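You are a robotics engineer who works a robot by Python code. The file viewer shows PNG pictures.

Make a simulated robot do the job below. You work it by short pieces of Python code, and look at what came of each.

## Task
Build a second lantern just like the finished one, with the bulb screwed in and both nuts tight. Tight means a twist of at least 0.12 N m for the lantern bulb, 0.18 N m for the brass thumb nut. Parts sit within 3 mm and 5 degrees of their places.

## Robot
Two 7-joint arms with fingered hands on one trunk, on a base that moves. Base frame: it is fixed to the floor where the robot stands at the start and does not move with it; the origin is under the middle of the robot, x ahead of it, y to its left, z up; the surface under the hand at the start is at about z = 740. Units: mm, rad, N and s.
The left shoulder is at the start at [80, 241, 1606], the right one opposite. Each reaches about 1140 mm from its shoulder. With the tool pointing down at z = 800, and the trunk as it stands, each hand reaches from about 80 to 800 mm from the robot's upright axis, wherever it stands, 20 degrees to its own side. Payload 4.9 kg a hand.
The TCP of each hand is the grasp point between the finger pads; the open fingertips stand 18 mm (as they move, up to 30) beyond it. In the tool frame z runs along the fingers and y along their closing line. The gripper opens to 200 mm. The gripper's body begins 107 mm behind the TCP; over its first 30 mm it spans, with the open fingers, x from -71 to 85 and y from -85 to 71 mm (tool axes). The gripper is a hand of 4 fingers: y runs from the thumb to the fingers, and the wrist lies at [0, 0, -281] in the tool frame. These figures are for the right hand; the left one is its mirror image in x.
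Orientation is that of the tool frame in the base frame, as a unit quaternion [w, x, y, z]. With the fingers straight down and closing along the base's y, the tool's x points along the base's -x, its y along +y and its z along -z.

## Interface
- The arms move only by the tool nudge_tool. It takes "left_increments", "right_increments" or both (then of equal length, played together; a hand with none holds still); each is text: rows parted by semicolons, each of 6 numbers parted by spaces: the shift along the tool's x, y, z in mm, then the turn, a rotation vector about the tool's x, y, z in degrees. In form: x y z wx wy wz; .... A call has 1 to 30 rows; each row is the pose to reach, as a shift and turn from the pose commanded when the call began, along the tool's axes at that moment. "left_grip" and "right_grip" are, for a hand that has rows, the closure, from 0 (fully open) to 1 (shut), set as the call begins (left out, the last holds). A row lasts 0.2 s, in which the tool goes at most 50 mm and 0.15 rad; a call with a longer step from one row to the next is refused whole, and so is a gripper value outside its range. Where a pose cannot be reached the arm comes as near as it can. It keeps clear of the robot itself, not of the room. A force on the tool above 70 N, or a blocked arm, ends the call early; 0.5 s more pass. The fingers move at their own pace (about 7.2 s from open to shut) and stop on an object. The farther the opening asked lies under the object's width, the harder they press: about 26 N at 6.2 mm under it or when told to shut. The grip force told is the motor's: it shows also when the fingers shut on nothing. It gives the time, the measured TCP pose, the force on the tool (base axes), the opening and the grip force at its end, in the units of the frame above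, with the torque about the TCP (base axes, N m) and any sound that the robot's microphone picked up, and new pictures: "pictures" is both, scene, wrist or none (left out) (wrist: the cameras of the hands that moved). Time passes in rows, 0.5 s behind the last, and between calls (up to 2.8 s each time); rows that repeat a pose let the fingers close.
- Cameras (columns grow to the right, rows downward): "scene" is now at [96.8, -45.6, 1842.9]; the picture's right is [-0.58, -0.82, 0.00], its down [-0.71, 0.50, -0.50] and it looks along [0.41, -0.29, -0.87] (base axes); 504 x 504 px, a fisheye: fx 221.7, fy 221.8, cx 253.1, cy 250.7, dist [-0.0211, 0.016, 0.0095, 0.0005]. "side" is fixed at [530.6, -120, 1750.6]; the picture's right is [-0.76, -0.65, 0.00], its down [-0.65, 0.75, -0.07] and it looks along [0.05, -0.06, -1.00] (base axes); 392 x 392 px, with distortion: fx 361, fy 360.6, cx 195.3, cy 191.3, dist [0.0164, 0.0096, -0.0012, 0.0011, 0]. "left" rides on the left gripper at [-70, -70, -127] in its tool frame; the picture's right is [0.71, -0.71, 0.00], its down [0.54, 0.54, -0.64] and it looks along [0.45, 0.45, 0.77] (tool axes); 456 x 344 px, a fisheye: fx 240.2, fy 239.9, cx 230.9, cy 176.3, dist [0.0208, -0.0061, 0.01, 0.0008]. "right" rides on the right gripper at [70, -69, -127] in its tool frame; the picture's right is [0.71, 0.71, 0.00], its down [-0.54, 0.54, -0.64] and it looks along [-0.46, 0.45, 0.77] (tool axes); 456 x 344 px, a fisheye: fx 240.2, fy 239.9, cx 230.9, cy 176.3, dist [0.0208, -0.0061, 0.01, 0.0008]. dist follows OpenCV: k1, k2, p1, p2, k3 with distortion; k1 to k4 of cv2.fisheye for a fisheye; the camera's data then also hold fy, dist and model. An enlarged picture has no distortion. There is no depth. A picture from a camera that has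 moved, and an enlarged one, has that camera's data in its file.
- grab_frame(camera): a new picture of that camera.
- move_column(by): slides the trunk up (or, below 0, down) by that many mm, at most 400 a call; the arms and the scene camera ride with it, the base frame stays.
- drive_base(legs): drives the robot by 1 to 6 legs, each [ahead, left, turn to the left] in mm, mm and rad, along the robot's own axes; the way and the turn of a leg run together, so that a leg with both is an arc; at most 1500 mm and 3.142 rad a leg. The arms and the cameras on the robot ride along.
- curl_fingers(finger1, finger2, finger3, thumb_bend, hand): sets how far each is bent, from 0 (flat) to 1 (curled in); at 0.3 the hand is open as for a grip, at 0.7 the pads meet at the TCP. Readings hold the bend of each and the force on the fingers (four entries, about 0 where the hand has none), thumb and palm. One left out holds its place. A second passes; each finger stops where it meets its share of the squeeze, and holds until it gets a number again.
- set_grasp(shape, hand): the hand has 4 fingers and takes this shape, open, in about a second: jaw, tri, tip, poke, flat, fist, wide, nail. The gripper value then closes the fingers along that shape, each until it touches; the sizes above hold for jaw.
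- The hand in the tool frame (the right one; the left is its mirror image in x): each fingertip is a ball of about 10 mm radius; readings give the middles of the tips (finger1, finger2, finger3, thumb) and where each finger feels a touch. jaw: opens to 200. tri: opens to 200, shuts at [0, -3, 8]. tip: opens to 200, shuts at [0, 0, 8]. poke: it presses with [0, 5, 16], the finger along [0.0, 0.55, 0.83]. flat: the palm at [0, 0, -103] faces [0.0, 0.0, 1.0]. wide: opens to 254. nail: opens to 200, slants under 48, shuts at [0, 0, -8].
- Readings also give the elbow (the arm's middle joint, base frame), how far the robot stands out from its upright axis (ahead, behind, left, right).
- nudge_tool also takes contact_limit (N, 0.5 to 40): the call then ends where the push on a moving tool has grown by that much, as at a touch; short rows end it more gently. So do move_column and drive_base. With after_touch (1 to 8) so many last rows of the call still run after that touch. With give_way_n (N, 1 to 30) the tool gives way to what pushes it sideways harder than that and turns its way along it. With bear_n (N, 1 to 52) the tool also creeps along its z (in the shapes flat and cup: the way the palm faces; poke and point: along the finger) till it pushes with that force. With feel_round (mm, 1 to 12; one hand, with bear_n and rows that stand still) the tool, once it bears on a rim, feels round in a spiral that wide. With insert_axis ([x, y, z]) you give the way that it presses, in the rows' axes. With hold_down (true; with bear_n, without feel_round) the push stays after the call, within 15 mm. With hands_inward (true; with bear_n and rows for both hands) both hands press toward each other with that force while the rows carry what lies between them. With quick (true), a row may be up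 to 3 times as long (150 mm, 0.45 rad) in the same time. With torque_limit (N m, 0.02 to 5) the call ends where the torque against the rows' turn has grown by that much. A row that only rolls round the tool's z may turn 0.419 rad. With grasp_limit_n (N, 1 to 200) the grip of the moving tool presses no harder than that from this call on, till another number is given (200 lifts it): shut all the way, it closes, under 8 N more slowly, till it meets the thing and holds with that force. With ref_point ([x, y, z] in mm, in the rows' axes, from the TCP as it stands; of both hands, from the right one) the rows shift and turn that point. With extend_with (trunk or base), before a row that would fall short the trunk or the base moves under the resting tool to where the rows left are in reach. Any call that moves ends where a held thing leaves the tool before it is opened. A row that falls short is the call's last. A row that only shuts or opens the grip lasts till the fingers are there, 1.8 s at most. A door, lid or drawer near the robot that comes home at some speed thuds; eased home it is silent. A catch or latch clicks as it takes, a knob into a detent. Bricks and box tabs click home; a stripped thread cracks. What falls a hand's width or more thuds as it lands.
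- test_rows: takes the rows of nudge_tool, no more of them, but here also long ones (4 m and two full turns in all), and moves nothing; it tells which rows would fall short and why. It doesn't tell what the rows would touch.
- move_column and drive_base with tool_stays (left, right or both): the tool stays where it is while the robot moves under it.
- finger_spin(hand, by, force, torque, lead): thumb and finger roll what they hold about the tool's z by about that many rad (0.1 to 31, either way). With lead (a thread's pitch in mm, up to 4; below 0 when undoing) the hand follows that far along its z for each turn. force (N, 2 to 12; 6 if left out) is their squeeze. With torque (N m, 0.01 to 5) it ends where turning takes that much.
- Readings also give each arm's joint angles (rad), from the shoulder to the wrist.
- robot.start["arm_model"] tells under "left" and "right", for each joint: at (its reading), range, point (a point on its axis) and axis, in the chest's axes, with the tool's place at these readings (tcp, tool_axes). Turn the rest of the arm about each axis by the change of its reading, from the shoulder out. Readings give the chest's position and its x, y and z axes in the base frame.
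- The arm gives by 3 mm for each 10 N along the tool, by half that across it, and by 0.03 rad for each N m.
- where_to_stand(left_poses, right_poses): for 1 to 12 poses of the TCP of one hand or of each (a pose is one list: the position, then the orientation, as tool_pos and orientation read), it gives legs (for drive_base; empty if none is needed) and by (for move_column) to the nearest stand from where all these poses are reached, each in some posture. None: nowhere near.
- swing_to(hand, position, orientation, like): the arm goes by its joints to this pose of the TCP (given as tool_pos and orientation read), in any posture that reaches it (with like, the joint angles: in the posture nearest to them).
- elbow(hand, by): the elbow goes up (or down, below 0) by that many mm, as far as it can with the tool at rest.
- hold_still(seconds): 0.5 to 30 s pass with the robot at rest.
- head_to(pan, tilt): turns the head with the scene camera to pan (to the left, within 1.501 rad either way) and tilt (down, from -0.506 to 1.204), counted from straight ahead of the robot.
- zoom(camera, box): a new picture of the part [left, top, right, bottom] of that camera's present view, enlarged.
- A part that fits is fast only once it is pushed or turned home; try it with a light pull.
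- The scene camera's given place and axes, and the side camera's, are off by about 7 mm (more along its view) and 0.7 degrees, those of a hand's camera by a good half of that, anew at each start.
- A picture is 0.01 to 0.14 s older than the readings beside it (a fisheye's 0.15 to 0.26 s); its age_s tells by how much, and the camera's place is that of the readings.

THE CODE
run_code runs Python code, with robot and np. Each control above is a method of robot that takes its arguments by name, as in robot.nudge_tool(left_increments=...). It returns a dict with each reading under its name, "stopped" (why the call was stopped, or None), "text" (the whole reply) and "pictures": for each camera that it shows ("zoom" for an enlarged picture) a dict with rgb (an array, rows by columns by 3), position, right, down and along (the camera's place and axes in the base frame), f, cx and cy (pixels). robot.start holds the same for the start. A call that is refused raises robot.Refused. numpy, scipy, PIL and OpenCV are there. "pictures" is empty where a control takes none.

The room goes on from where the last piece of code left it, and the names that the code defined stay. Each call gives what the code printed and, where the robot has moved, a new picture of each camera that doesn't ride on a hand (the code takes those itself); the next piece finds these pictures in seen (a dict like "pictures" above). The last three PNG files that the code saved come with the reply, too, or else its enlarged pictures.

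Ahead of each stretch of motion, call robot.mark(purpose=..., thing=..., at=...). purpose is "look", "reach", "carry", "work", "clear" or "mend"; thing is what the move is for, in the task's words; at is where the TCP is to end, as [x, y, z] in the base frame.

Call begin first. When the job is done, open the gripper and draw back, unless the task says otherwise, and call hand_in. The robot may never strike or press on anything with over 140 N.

Request:
begin()

```text
The code runs in /workdir/runs/start0.
time_s: 0.0
left_tool_pos: [586.1, 54.5, 1026.5]
left_orientation: [-0.001, 0.0, 1.0, 0.001]
left_force: [0.6, -0.1, 0.0]
left_moment: [0.0, -0.03, 0.0]
left_width: 199.9
left_finger_force: 0.0
left_shape: jaw
left_bend: [0.3, 0.3, 0.3, 0.3]
left_finger forces: [0.0, 0.0, 0.0, 0.0, 0.0, 0.0]
left_fingertips: [[-109.8, -0.3, 7.9], [0.0, 109.6, 8.1], [110.1, 0.4, 8.1], [-0.6, -110.0, 7.7]]
left_joint angles: [-0.368, 0.225, 0.016, 1.765, -0.003, -1.986, 1.922]
left_elbow: [213.9, 188.4, 1177.1]
right_tool_pos: [503.4, -562.2, 1006.9]
right_orientation: [-0.001, 0.0, 1.0, 0.001]
right_force: [0.2, 0.8, 0.4]
right_moment: [-0.01, -0.02, -0.03]
right_width: 199.9
right_finger_force: 0.1
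right_shape: jaw
right_bend: [0.3, 0.3, 0.3, 0.3]
right_finger forces: [0.1, 0.1, 0.0, 0.0, 0.0, 0.0]
right_fingertips: [[109.2, 0.5, 8.3], [0.5, 108.5, 7.8], [-108.6, -0.4, 8.5], [0.0, -110.4, 8.2]]
right_joint angles: [0.464, 0.202, 0.216, 1.751, -0.045, -1.948, -2.262]
right_elbow: [192.3, -308.5, 1176.9]
trunk travel left (down, up): [-624.0, 216.0]
robot x, y, heading: [3.9, 2.5, -0.001]
stands out: [706.0, 300.0, 340.0, 683.0]
chest position: [5.1, -2.5, 1606.0]
chest axes: [[1.0, 0.0, -0.0033], [0.0, 1.0, 0.0014], [0.0033, -0.0014, 1.0]]
head pan, tilt: [-0.616, 1.047]
at 0 s; pictures: scene, side
```

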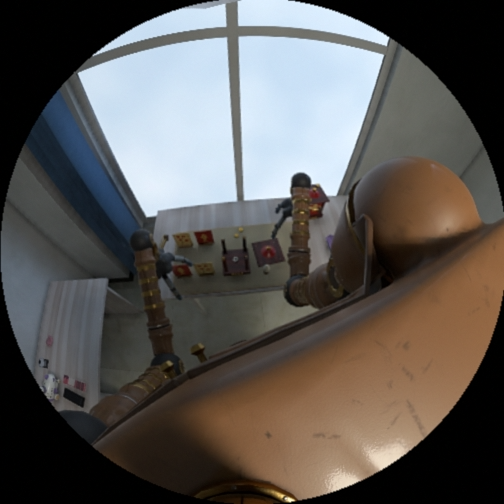

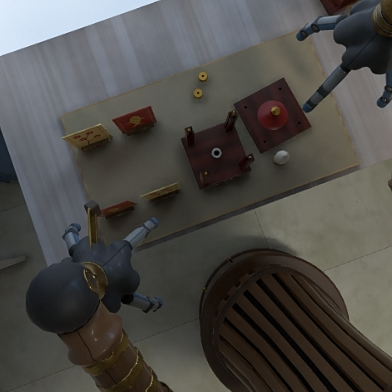

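```python
import numpy as np, cv2, json
from PIL import Image
print(robot.start.keys())
print(robot.start['arm_model'])
def save(p,name,scale=1):
    im=Image.fromarray(p['rgb'] if isinstance(p,dict) else p)
    if scale!=1: im=im.resize((int(im.width*scale),int(im.height*scale)),Image.LANCZOS)
    im.save(name)
def info(p): return {k:v for k,v in p.items() if k!='rgb'}
z1=robot.zoom(camera='side',box=[170,60,320,210])['pictures']['zoom']; print(info(z1),z1['rgb'].shape)
z2=robot.zoom(camera='scene',box=[160,190,290,320])['pictures']['zoom']; print(info(z2),z2['rgb'].shape)
z3=robot.zoom(camera='scene',box=[270,160,350,240])['pictures']['zoom']; print(info(z3))
save(z1,'a.png',2);save(z2,'b.png',2);save(z3,'c.png',2)
```

```text
dict_keys(['stopped', 'text', 'time_s', 'left_tool_pos', 'left_orientation', 'left_force', 'left_moment', 'left_width', 'left_finger_force', 'left_shape', 'left_bend', 'left_finger forces', 'left_fingertips', 'left_joint angles', 'left_elbow', 'right_tool_pos', 'right_orientation', 'right_force', 'right_moment', 'right_width', 'right_finger_force', 'right_shape', 'right_bend', 'right_finger forces', 'right_fingertips', 'right_joint angles', 'right_elbow', 'trunk travel left (down, up)', 'robot x, y, heading', 'stands out', 'chest position', 'chest axes', 'head pan, tilt', 'pictures', 'arm_model'])
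{'left': {'at': [-0.36774, 0.22532, 0.01553, 1.764, -0.00419, -1.98706, 1.92178], 'range': [[-1.8675, 1.8675], [-1.15192, 2.16421], [-2.56563, 2.56563], [0.03491, 2.56563], [-2.86234, 2.86234], [-2.00713, 2.00713], [-3.00197, 3.00197]], 'point': [[74.3, 243.4, 110.4], [74.7, 243.3, 0.0], [103.1, 232.3, -130.6], [207.2, 192.8, -426.1], [336.3, 145.4, -409.7], [576.7, 57.4, -294.7], [577.1, 57.2, -364.7]], 'axis': [[-0.0033, 0.0014, 1.0], [-0.3595, -0.9331, 0.0002], [-0.2117, 0.0818, 0.9739], [-0.3453, -0.9385, 0.0037], [-0.8566, 0.3136, -0.4097], [-0.3437, -0.9391, -0.0001], [-0.0056, 0.0019, 1.0]], 'slides': [False, False, False, False, False, False, False], 'tcp': [578.3, 56.8, -575.5], 'tool_axes': [[-1.0, -0.0001, -0.0056], [-0.0001, 1.0, -0.0019], [0.0056, -0.0019, -1.0]]}, 'right': {'at': [0.46391, 0.20316, 0.21555, 1.75074, -0.0452, -1.94691, -2.26282], 'range': [[-1.8675, 1.8675], [-1.15192, 2.16421], [-2.56563, 2.56563], [0.03491, 2.56563], [-2.86234, 2.86234], [-2.00713, 2.00713], [-3.00197, 3.00197]], 'point': [[74.3, -238.5, 111.0], [74.7, -238.6, 0.7], [99.3, -250.9, -130.6], [188.3, -305.2, -428.6], [295.7, -391.9, -417.8], [496.2, -558.2, -313.3], [496.6, -558.4, -383.3]], 'axis': [[0.0033, -0.0014, -1.0], [-0.4474, -0.8943, -0.0002], [0.1836, -0.0917, -0.9787], [-0.6243, -0.7799, -0.0441], [0.7142, -0.5927, 0.3724], [-0.638, -0.7701, -0.0022], [0.0056, -0.0018, -1.0]], 'slides': [False, False, False, False, False, False, False], 'tcp': [497.7, -558.7, -594.0], 'tool_axes': [[-1.0, -0.0001, -0.0056], [-0.0001, 1.0, -0.0018], [0.0056, -0.0018, -1.0]]}}
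{'position': array([ 530.6, -120. , 1750.6]), 'right': array([-0.756 , -0.6546,  0.    ]), 'down': array([-0.6528,  0.7539, -0.0737]), 'along': array([ 0.0482, -0.0557, -0.9973]), 'f': 945.4, 'cx': 66.2, 'cy': 342.8, 'age_s': 0.119} (392, 392, 3)
{'position': array([  96.8,  -45.6, 1842.9]), 'right': array([-5.776e-01, -8.163e-01,  7.000e-04]), 'down': array([-0.7088,  0.501 , -0.4966]), 'along': array([ 0.405 , -0.2873, -0.868 ]), 'f': 778.5, 'cx': 365.4, 'cy': 234.1, 'age_s': 0.167} (504, 504, 3)
{'position': array([  96.8,  -45.6, 1842.9]), 'right': array([-5.776e-01, -8.163e-01,  7.000e-04]), 'down': array([-0.7088,  0.501 , -0.4966]), 'along': array([ 0.405 , -0.2873, -0.868 ]), 'f': 1186.2, 'cx': -91.1, 'cy': 558.9, 'age_s': 0.167}
at 0 s; pictures: a.png, b.png, c.png
```

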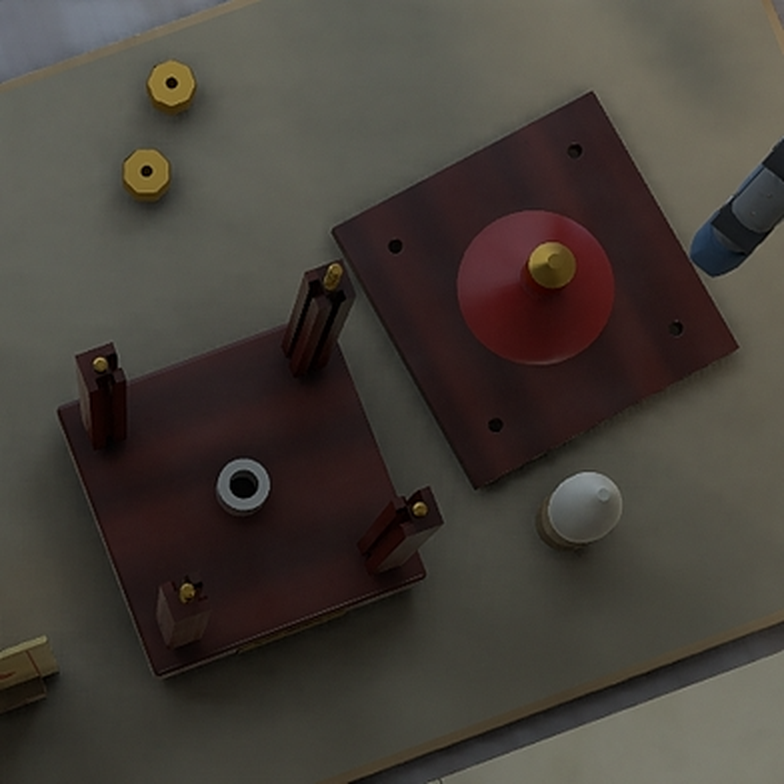

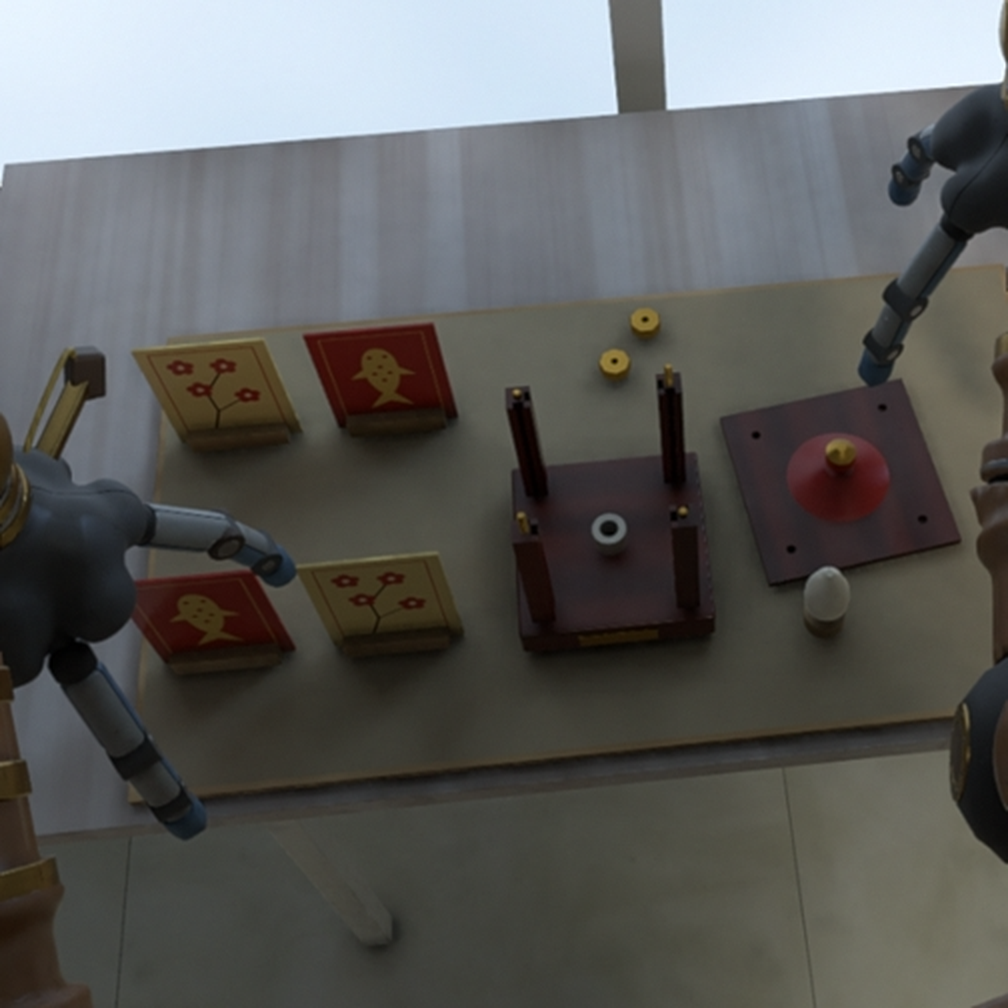

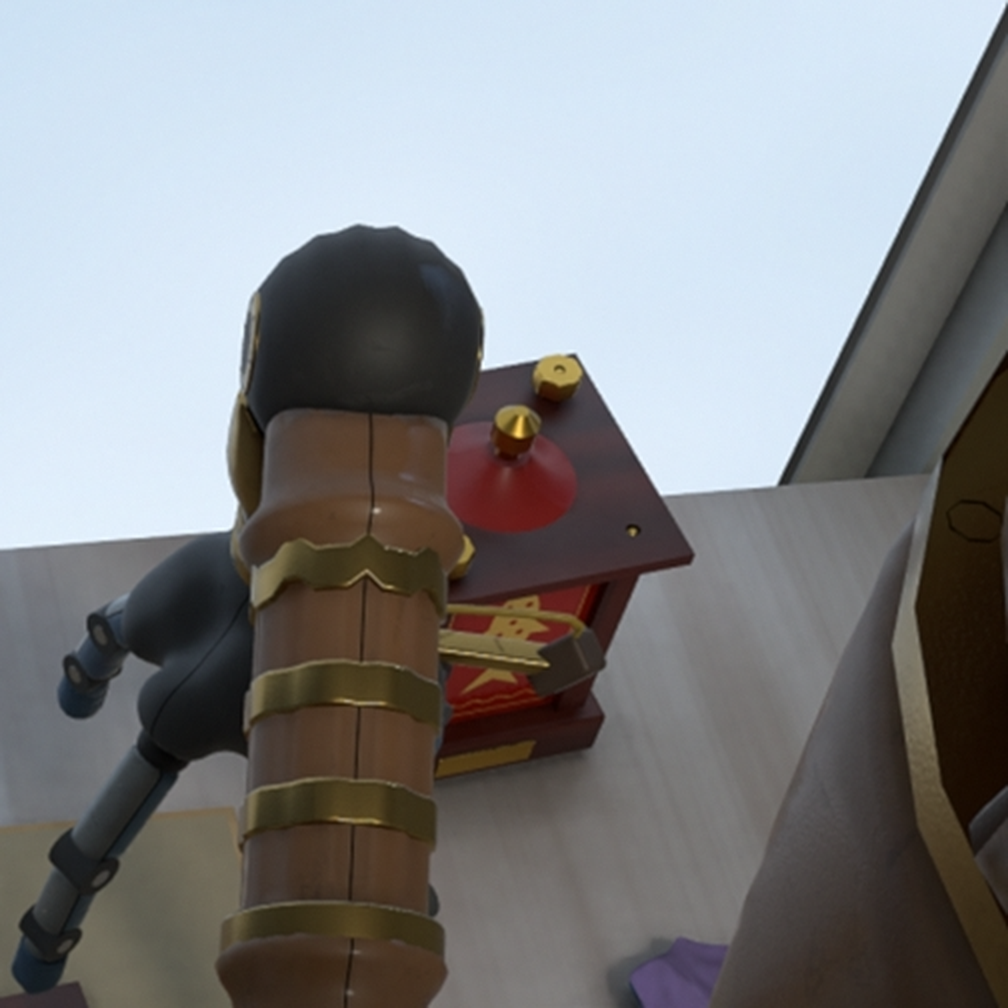

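```python
r=robot.grab_frame(camera='right')['pictures']['right']; l=robot.grab_frame(camera='left')['pictures']['left']
print(info(r),info(l))
save(r,'a.png',2);save(l,'b.png',2)
z4=robot.zoom(camera='side',box=[50,90,200,240])['pictures']['zoom']; save(z4,'c.png',2.5)
```

```text
{'position': array([ 434.6, -631.5, 1132.7]), 'right': array([-0.706 ,  0.7082,  0.0012]), 'down': array([0.5431, 0.5402, 0.6428]), 'along': array([ 0.4546,  0.4544, -0.7661]), 'f': 240.2, 'cx': 230.9, 'cy': 176.3, 'fy': 239.9, 'dist': array([ 0.0208, -0.0061,  0.01  ,  0.0008]), 'model': 'fisheye', 'age_s': 0.173} {'position': array([ 654.5,  -16.4, 1153.3]), 'right': array([-0.7069, -0.7073, -0.0008]), 'down': array([-0.5418,  0.5406,  0.6435]), 'along': array([-0.4548,  0.4554, -0.7654]), 'f': 240.2, 'cx': 230.9, 'cy': 176.3, 'fy': 239.9, 'dist': array([ 0.0208, -0.0061,  0.01  ,  0.0008]), 'model': 'fisheye', 'age_s': 0.17}
at 0 s; pictures: a.png, b.png, c.png
```

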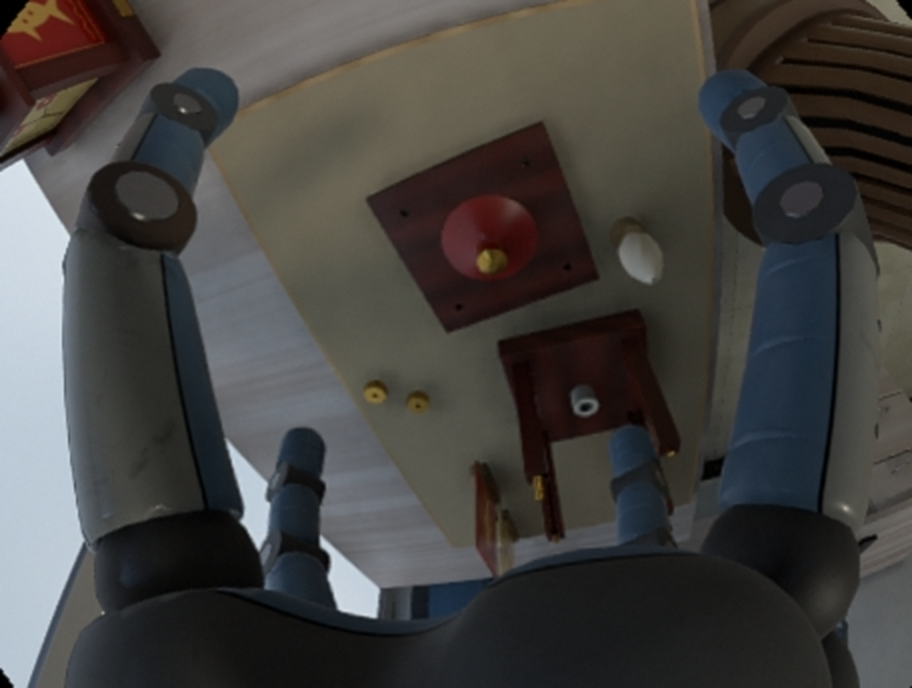

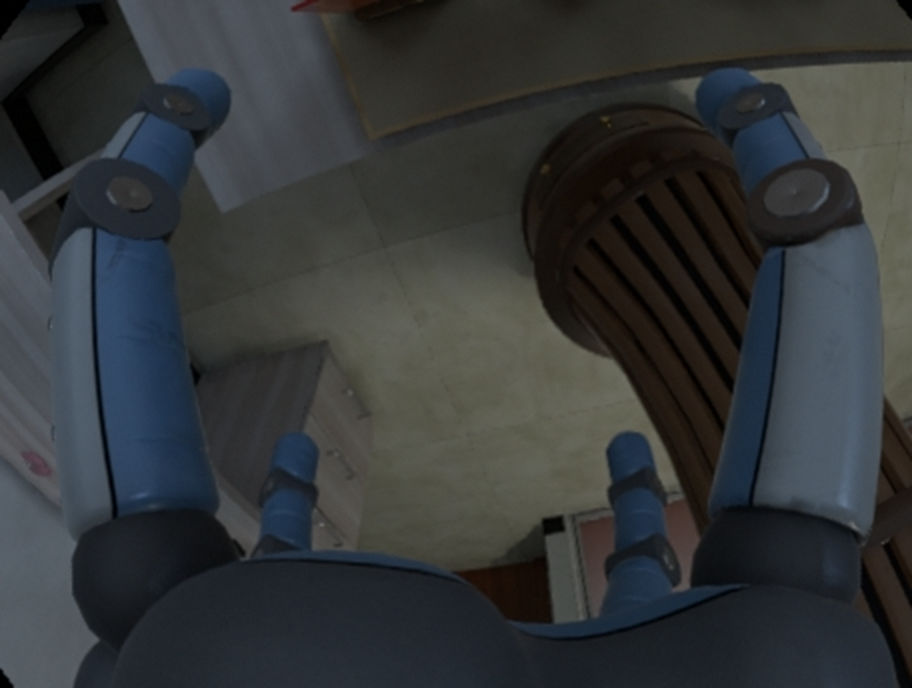

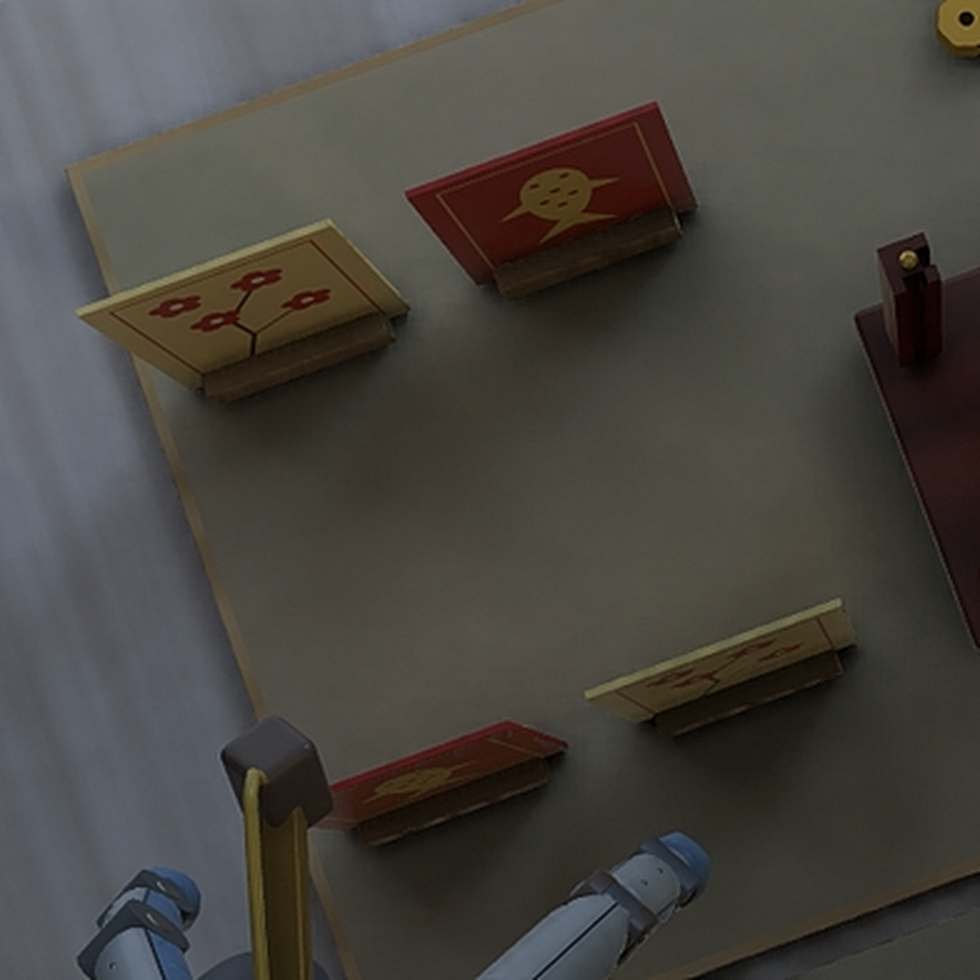

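```python
def Z(cam,box): return robot.zoom(camera=cam,box=[float(b) for b in box])['pictures']['zoom']
def bright(p,g=0.6):
    a=p['rgb'] if isinstance(p,dict) else p
    return (255*(a/255.)**g).astype(np.uint8)
za=Z('right',[0,0,110,90]); save(bright(za),'a.png',2); print(info(za),za['rgb'].shape)
zb=Z('side',[178,106,262,190]); save(bright(zb),'b.png',3); print(info(zb))
zc=Z('scene',[212,225,292,285]); save(bright(zc),'c.png',2.5); print(info(zc),zc['rgb'].shape)
```

```text
{'position': array([ 434.6, -631.5, 1132.7]), 'right': array([-0.706 ,  0.7082,  0.0012]), 'down': array([0.5431, 0.5402, 0.6428]), 'along': array([ 0.4546,  0.4544, -0.7661]), 'f': 262.9, 'cx': 563.5, 'cy': 563.5, 'age_s': 0.173} (456, 456, 3)
{'position': array([ 530.6, -120. , 1750.6]), 'right': array([-0.756 , -0.6546,  0.    ]), 'down': array([-0.6528,  0.7539, -0.0737]), 'along': array([ 0.0482, -0.0557, -0.9973]), 'f': 1685.4, 'cx': 80.8, 'cy': 397.9, 'age_s': 0.119}
{'position': array([  96.8,  -45.6, 1842.9]), 'right': array([-5.776e-01, -8.163e-01,  7.000e-04]), 'down': array([-0.7088,  0.501 , -0.4966]), 'along': array([ 0.405 , -0.2873, -0.868 ]), 'f': 1370.4, 'cx': 259.0, 'cy': 224.6, 'age_s': 0.167} (504, 504, 3)
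at 0 s; pictures: a.png, b.png, c.png
```

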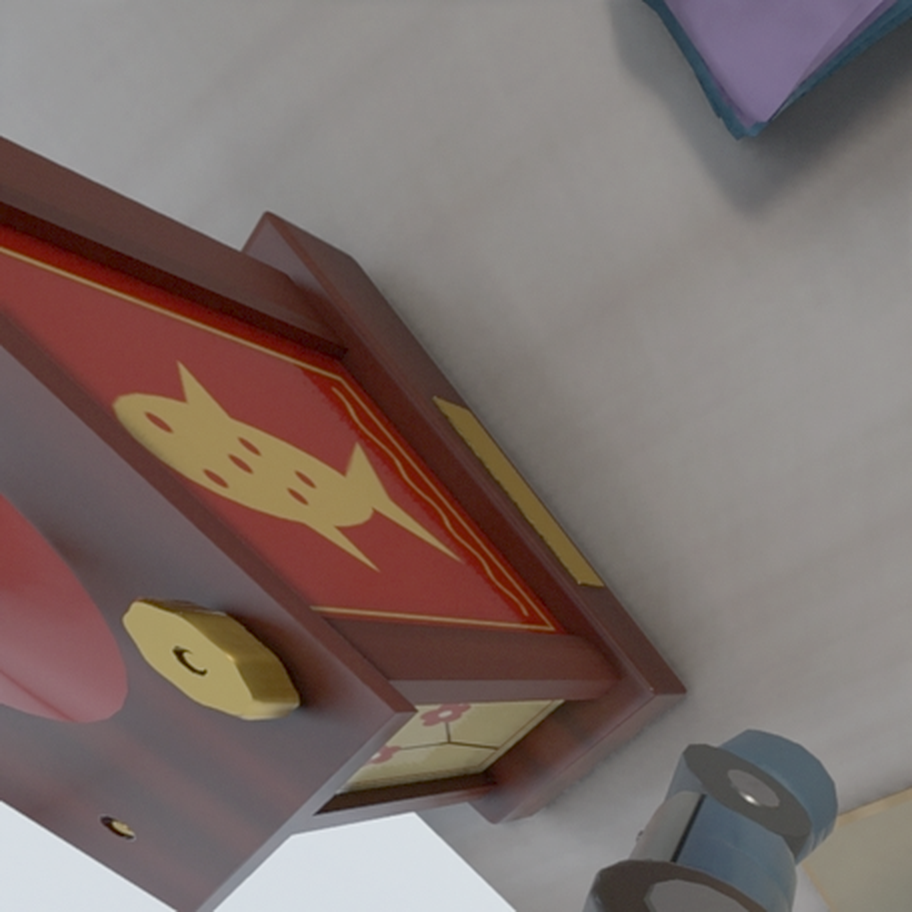

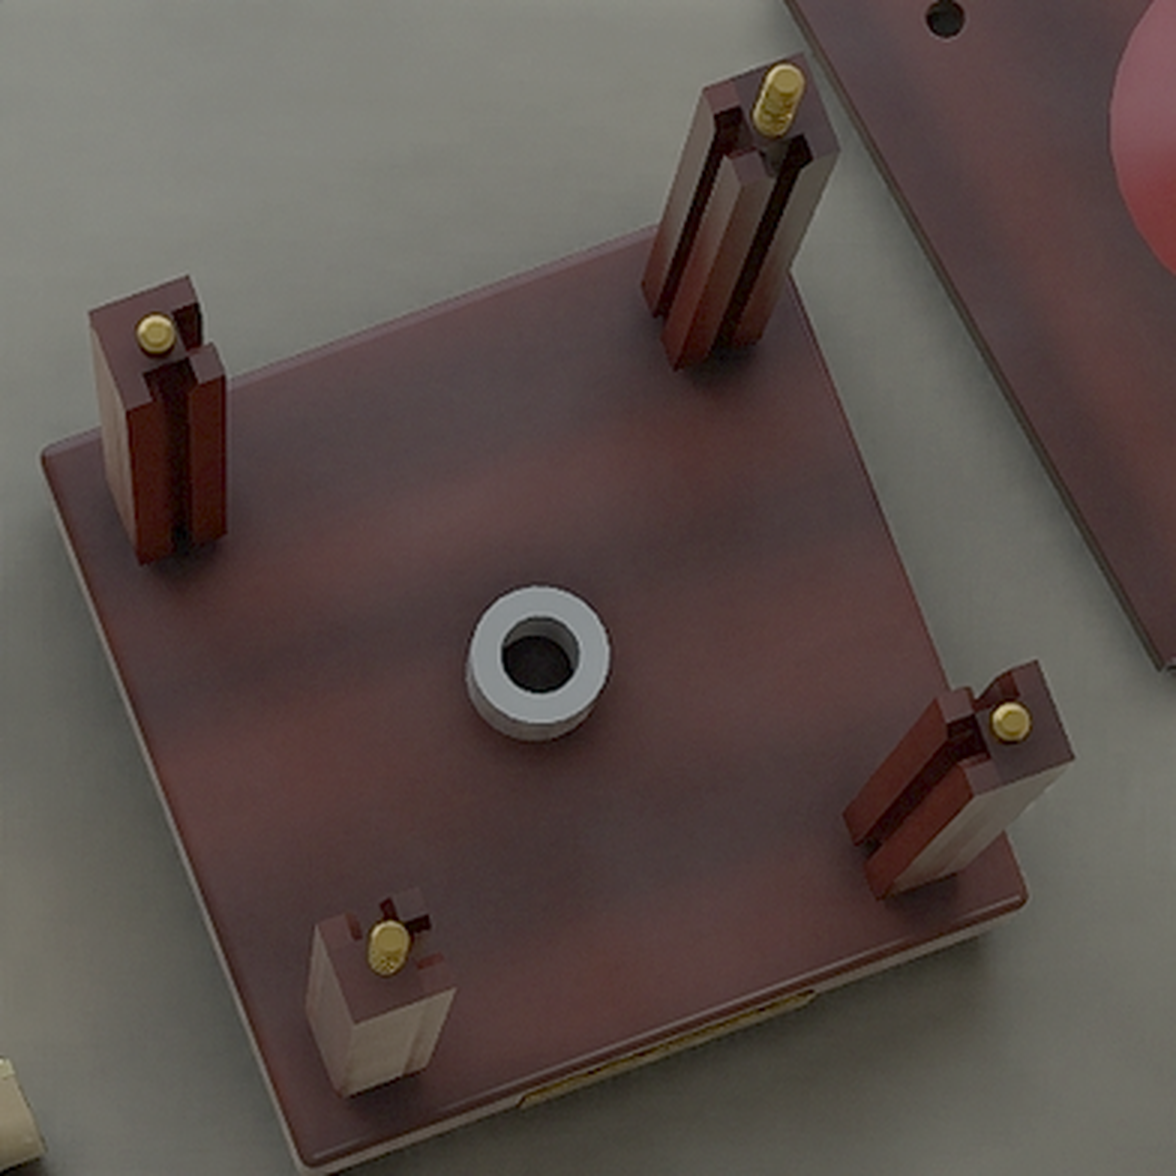

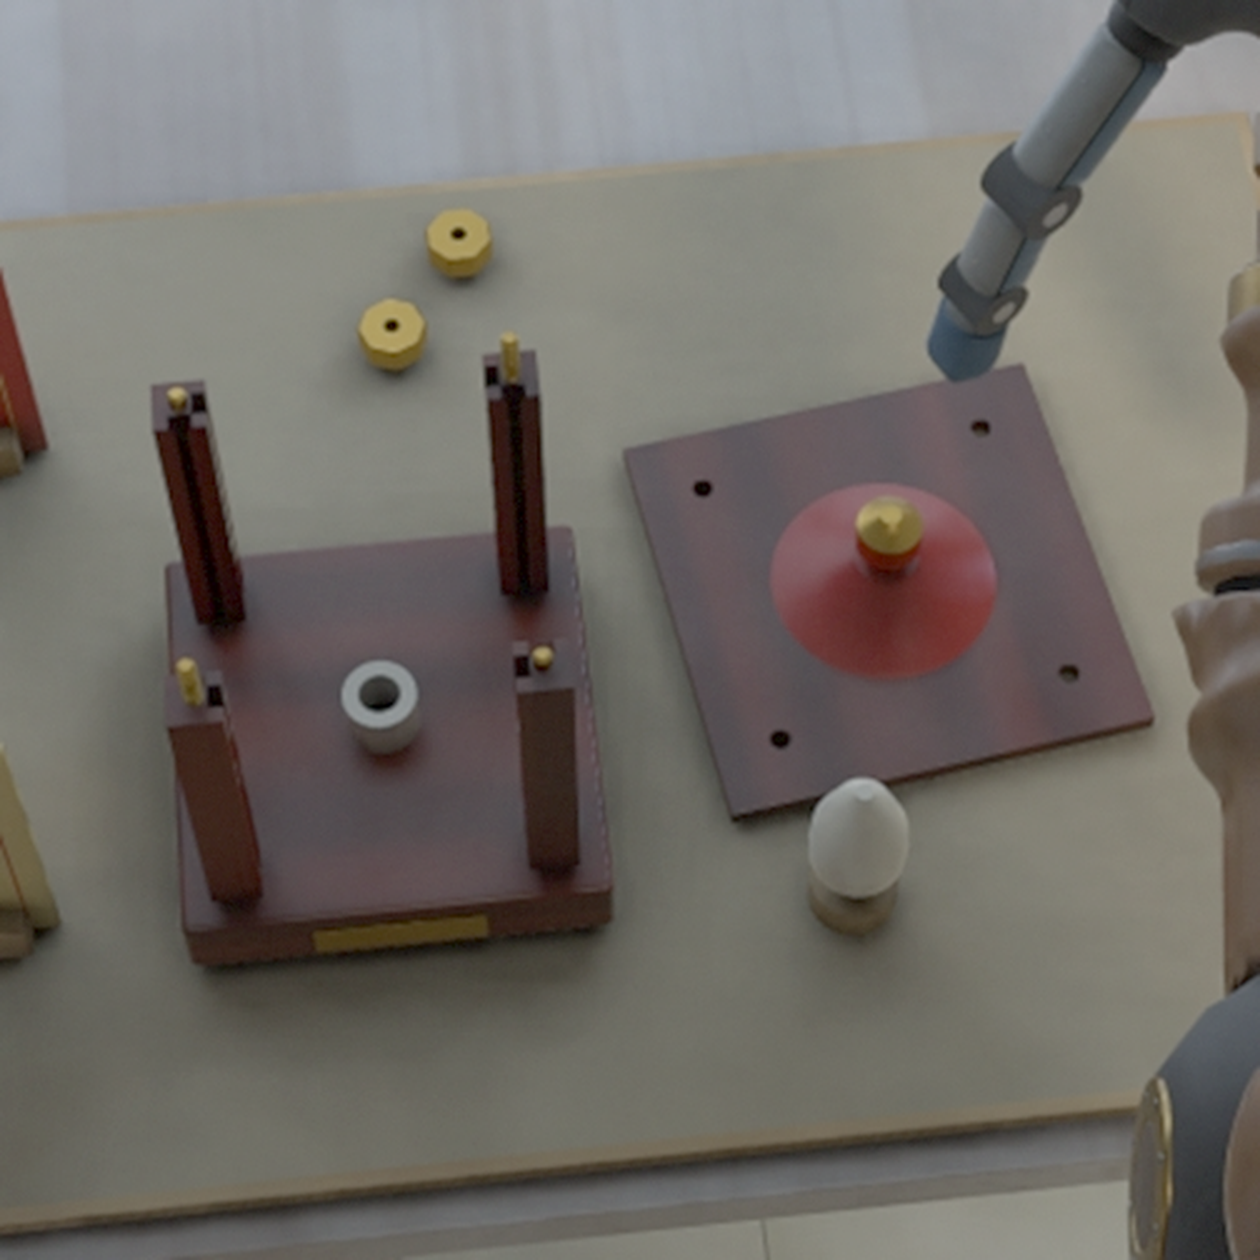

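```python
from scipy.spatial.transform import Rotation as Rot
from scipy.optimize import least_squares
np.set_printoptions(precision=2,suppress=True,linewidth=160)
def camR(p):
    M=np.array([p['right'],p['down'],p['along']],float).T
    u,s,vt=np.linalg.svd(M); return u@vt
def ray(p,uv,sc=1):
    u=(uv[0]+0.5)/sc-0.5; v=(uv[1]+0.5)/sc-0.5
    x=(u-p['cx'])/p['f']; y=(v-p['cy'])/p.get('fy',p['f'])
    if 'dist' in p:
        K=np.array([[p['f'],0,p['cx']],[0,p['fy'],p['cy']],[0,0,1.]])
        if p.get('model')=='fisheye': x,y=cv2.fisheye.undistortPoints(np.array([[[u,v]]],float),K,np.array(p['dist'],float))[0,0]
        else: x,y=cv2.undistortPoints(np.array([[[u,v]]],float),K,np.array(p['dist'],float))[0,0]
    d=camR(p)@np.array([x,y,1.]); return np.array(p['position'],float),d/np.linalg.norm(d)
def proj(p,X,sc=1):
    X=np.atleast_2d(np.array(X,float)); c=(X-p['position'])@camR(p)
    K=np.array([[p['f'],0,p['cx']],[0,p.get('fy',p['f']),p['cy']],[0,0,1.]])
    if 'dist' in p and p.get('model')=='fisheye':
        uv=cv2.fisheye.projectPoints(c[:,None,:].copy(),np.zeros(3),np.zeros(3),K,np.array(p['dist'],float))[0][:,0]
    elif 'dist' in p: uv=cv2.projectPoints(c,np.zeros(3),np.zeros(3),K,np.array(p['dist'],float))[0][:,0]
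    else: uv=(c@K.T); uv=uv[:,:2]/uv[:,2:]
    return ((uv+0.5)*sc-0.5).squeeze()
def tri(rays):
    A=np.zeros((3,3));b=np.zeros(3)
    for o,d in rays:
        M=np.eye(3)-np.outer(d,d);A+=M;b+=M@o
    X=np.linalg.solve(A,b)
    return X,[round(float(np.linalg.norm(np.cross(X-o,d))),1) for o,d in rays]
def onz(r,z): o,d=r; return o+d*(z-o[2])/d[2]
pts={'BL':((155,331),(177,396)),'BR':((785,80),(508,339)),'FR':((1012,719),(542,654)),'FL':((390,937),(186,665)),'sock':((541,654),(379,692)),
'cBL':((41,455),(165,566)),'cFL':((305,1166),(184,930)),'cFR':((1029,900),(613,888))}
for k,(a,b) in pts.items(): print(k,*tri([ray(zb,a,3),ray(zc,b,2.5)]))
pts={'n1':((171,83),(458,234)),'n2':((147,171),(391,325)),'h1':((395,246),(702,488)),'h2':((575,151),(980,427)),'h3':((676,328),(1069,672)),'h4':((496,425),(780,738)),'knob':((555,261),(889,512)),'bulb':((603,494),(864,792))}
for k,(a,b) in pts.items(): print(k,*tri([ray(z1,a,2),ray(zc,b,2.5)]))
pts={'P1a':((79,312),(133,351)),'P1b':((329,222),(263,339)),'P2a':((406,192),(304,335)),'P2b':((657,103),(434,322)),'P4a':((586,694),(297,567)),'P4b':((842,602),(438,553)),'P3b':((511,722),(253,571))}
for k,(a,b) in pts.items(): print(k,*tri([ray(z4,a,2.5),ray(z2,b,2)]))
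zr1=Z('right',[240,150,350,280]); save(bright(zr1),'a.png',2.5); print(info(zr1))
zr2=Z('right',[290,95,345,150]); save(bright(zr2),'b.png',2); print(info(zr2))
zl1=Z('left',[130,0,300,20]); save(bright(zl1),'c.png',2); print(info(zl1))
```

```text
BL [ 681.47 -270.58  891.82] [0.3, 0.3]
BR [ 625.74 -367.14  912.28] [2.3, 2.3]
FR [ 526.26 -311.4   905.88] [1.5, 1.5]
FL [ 580.48 -215.13  917.91] [0.3, 0.3]
sock [ 602.53 -290.13  783.93] [0.7, 0.7]
cBL [ 706.73 -261.31  752.08] [0.2, 0.2]
cFL [ 572.6  -188.13  766.61] [1.1, 1.1]
cFR [ 499.9  -318.02  768.98] [1.0, 1.0]
n1 [ 784.46 -442.96  726.  ] [2.5, 2.5]
n2 [ 760.88 -395.68  730.15] [2.0, 2.0]
h1 [ 629.84 -451.49  732.34] [2.8, 2.8]
h2 [ 589.11 -553.86  736.45] [4.2, 4.2]
h3 [ 484.51 -511.97  743.14] [3.8, 3.8]
h4 [ 523.88 -409.33  741.61] [2.4, 2.4]
knob [ 556.55 -480.84  787.9 ] [3.4, 3.4]
bulb [ 461.77 -395.1   818.66] [2.6, 2.6]
P1a [921.35 -55.57 838.16] [4.1, 4.1]
P1b [ 871.66 -144.67  839.04] [2.4, 2.4]
P2a [ 857.39 -173.08  837.76] [2.0, 2.0]
P2b [ 804.78 -262.24  843.98] [0.6, 0.6]
P4a [669.47 -73.35 856.16] [3.0, 3.0]
P4b [ 619.15 -161.36  859.91] [1.1, 1.1]
P3b [683.64 -46.76 857.72] [2.9, 2.9]
{'position': array([ 434.6, -631.5, 1132.7]), 'right': array([-0.71,  0.71,  0.  ]), 'down': array([0.54, 0.54, 0.64]), 'along': array([ 0.45,  0.45, -0.77]), 'f': 733.6, 'cx': 2.5, 'cy': 87.4, 'age_s': 0.173}
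{'position': array([ 434.6, -631.5, 1132.7]), 'right': array([-0.71,  0.71,  0.  ]), 'down': array([0.54, 0.54, 0.64]), 'along': array([ 0.45,  0.45, -0.77]), 'f': 1620.8, 'cx': -408.0, 'cy': 626.6, 'age_s': 0.173}
{'position': array([ 654.5,  -16.4, 1153.3]), 'right': array([-0.71, -0.71, -0.  ]), 'down': array([-0.54,  0.54,  0.64]), 'along': array([-0.45,  0.46, -0.77]), 'f': 503.0, 'cx': 274.8, 'cy': 658.4, 'age_s': 0.17}
at 0 s; pictures: a.png, b.png, c.png
```

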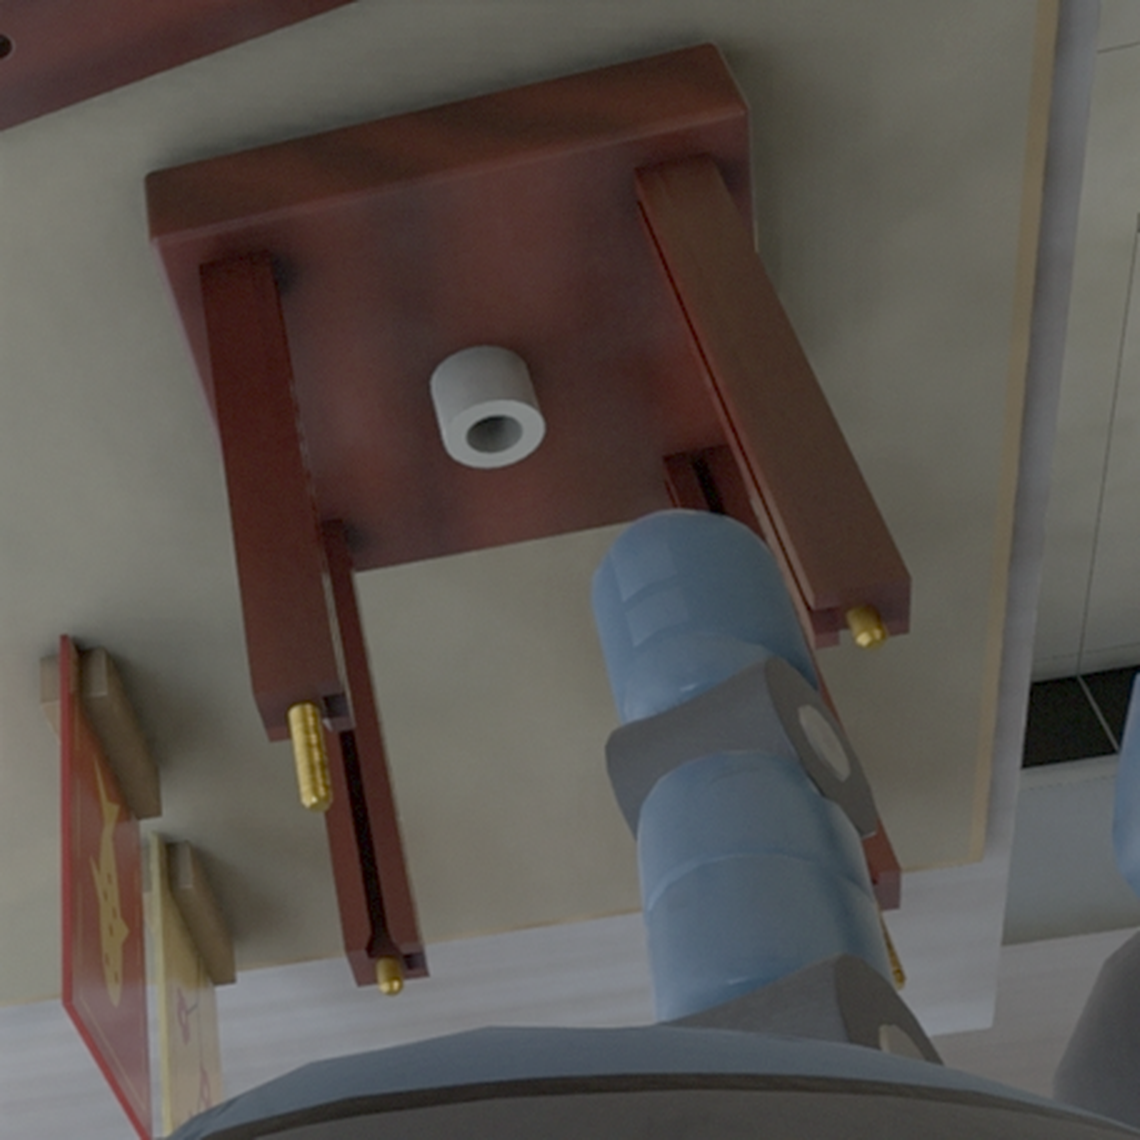

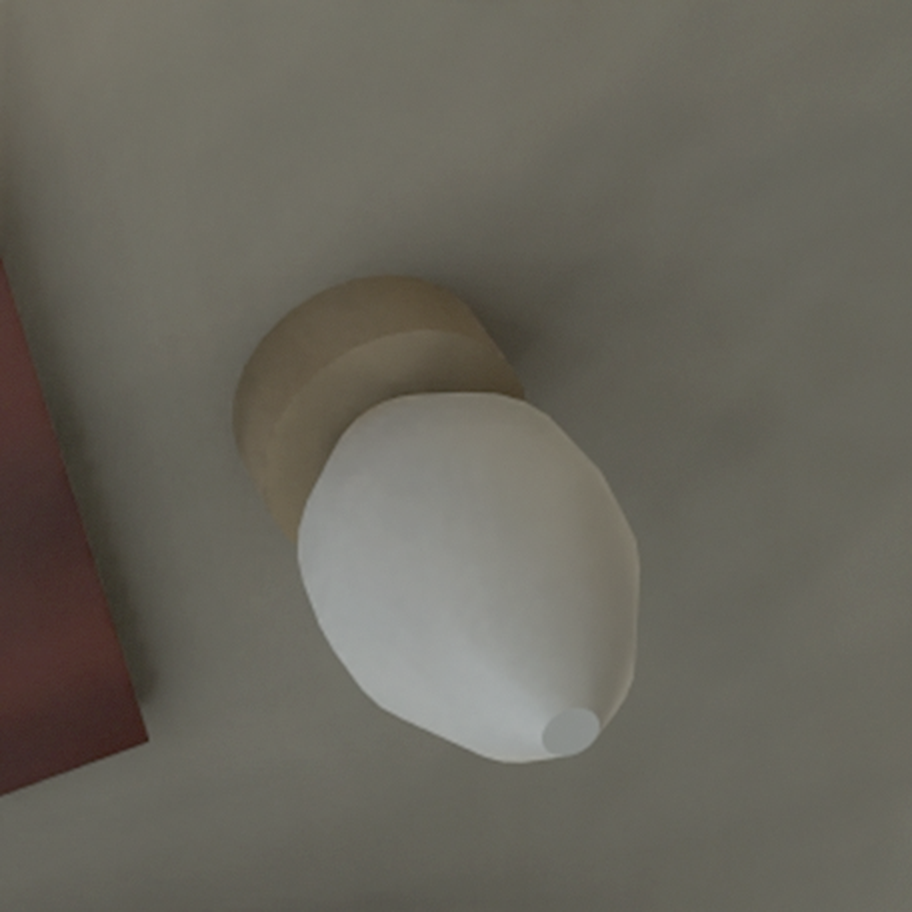

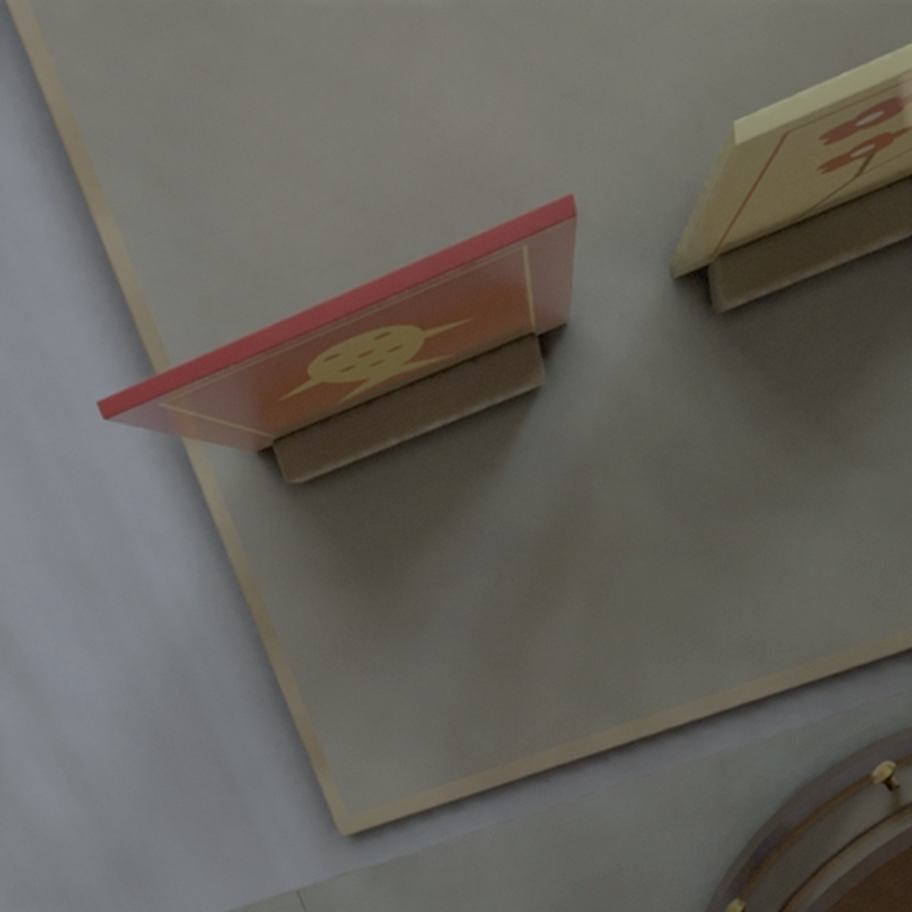

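```python
zr3=Z('right',[175,55,305,215]); save(bright(zr3),'a.png',2.5); print(info(zr3))
zs5=Z('side',[228,72,318,170]); save(bright(zs5),'b.png',3); print(info(zs5))
zs6=Z('side',[92,150,187,245]); save(bright(zs6),'c.png',3); print(info(zs6))
```

```text
{'position': array([ 434.6, -631.5, 1132.7]), 'right': array([-0.71,  0.71,  0.  ]), 'down': array([0.54, 0.54, 0.64]), 'along': array([ 0.45,  0.45, -0.77]), 'f': 618.5, 'cx': 200.0, 'cy': 352.1, 'age_s': 0.173}
{'position': array([ 530.6, -120. , 1750.6]), 'right': array([-0.76, -0.65,  0.  ]), 'down': array([-0.65,  0.75, -0.07]), 'along': array([ 0.05, -0.06, -1.  ]), 'f': 1446.9, 'cx': -114.4, 'cy': 477.0, 'age_s': 0.119}
{'position': array([ 530.6, -120. , 1750.6]), 'right': array([-0.76, -0.65,  0.  ]), 'down': array([-0.65,  0.75, -0.07]), 'along': array([ 0.05, -0.06, -1.  ]), 'f': 1488.5, 'cx': 425.9, 'cy': 170.1, 'age_s': 0.119}
at 0 s; pictures: a.png, b.png, c.png
```

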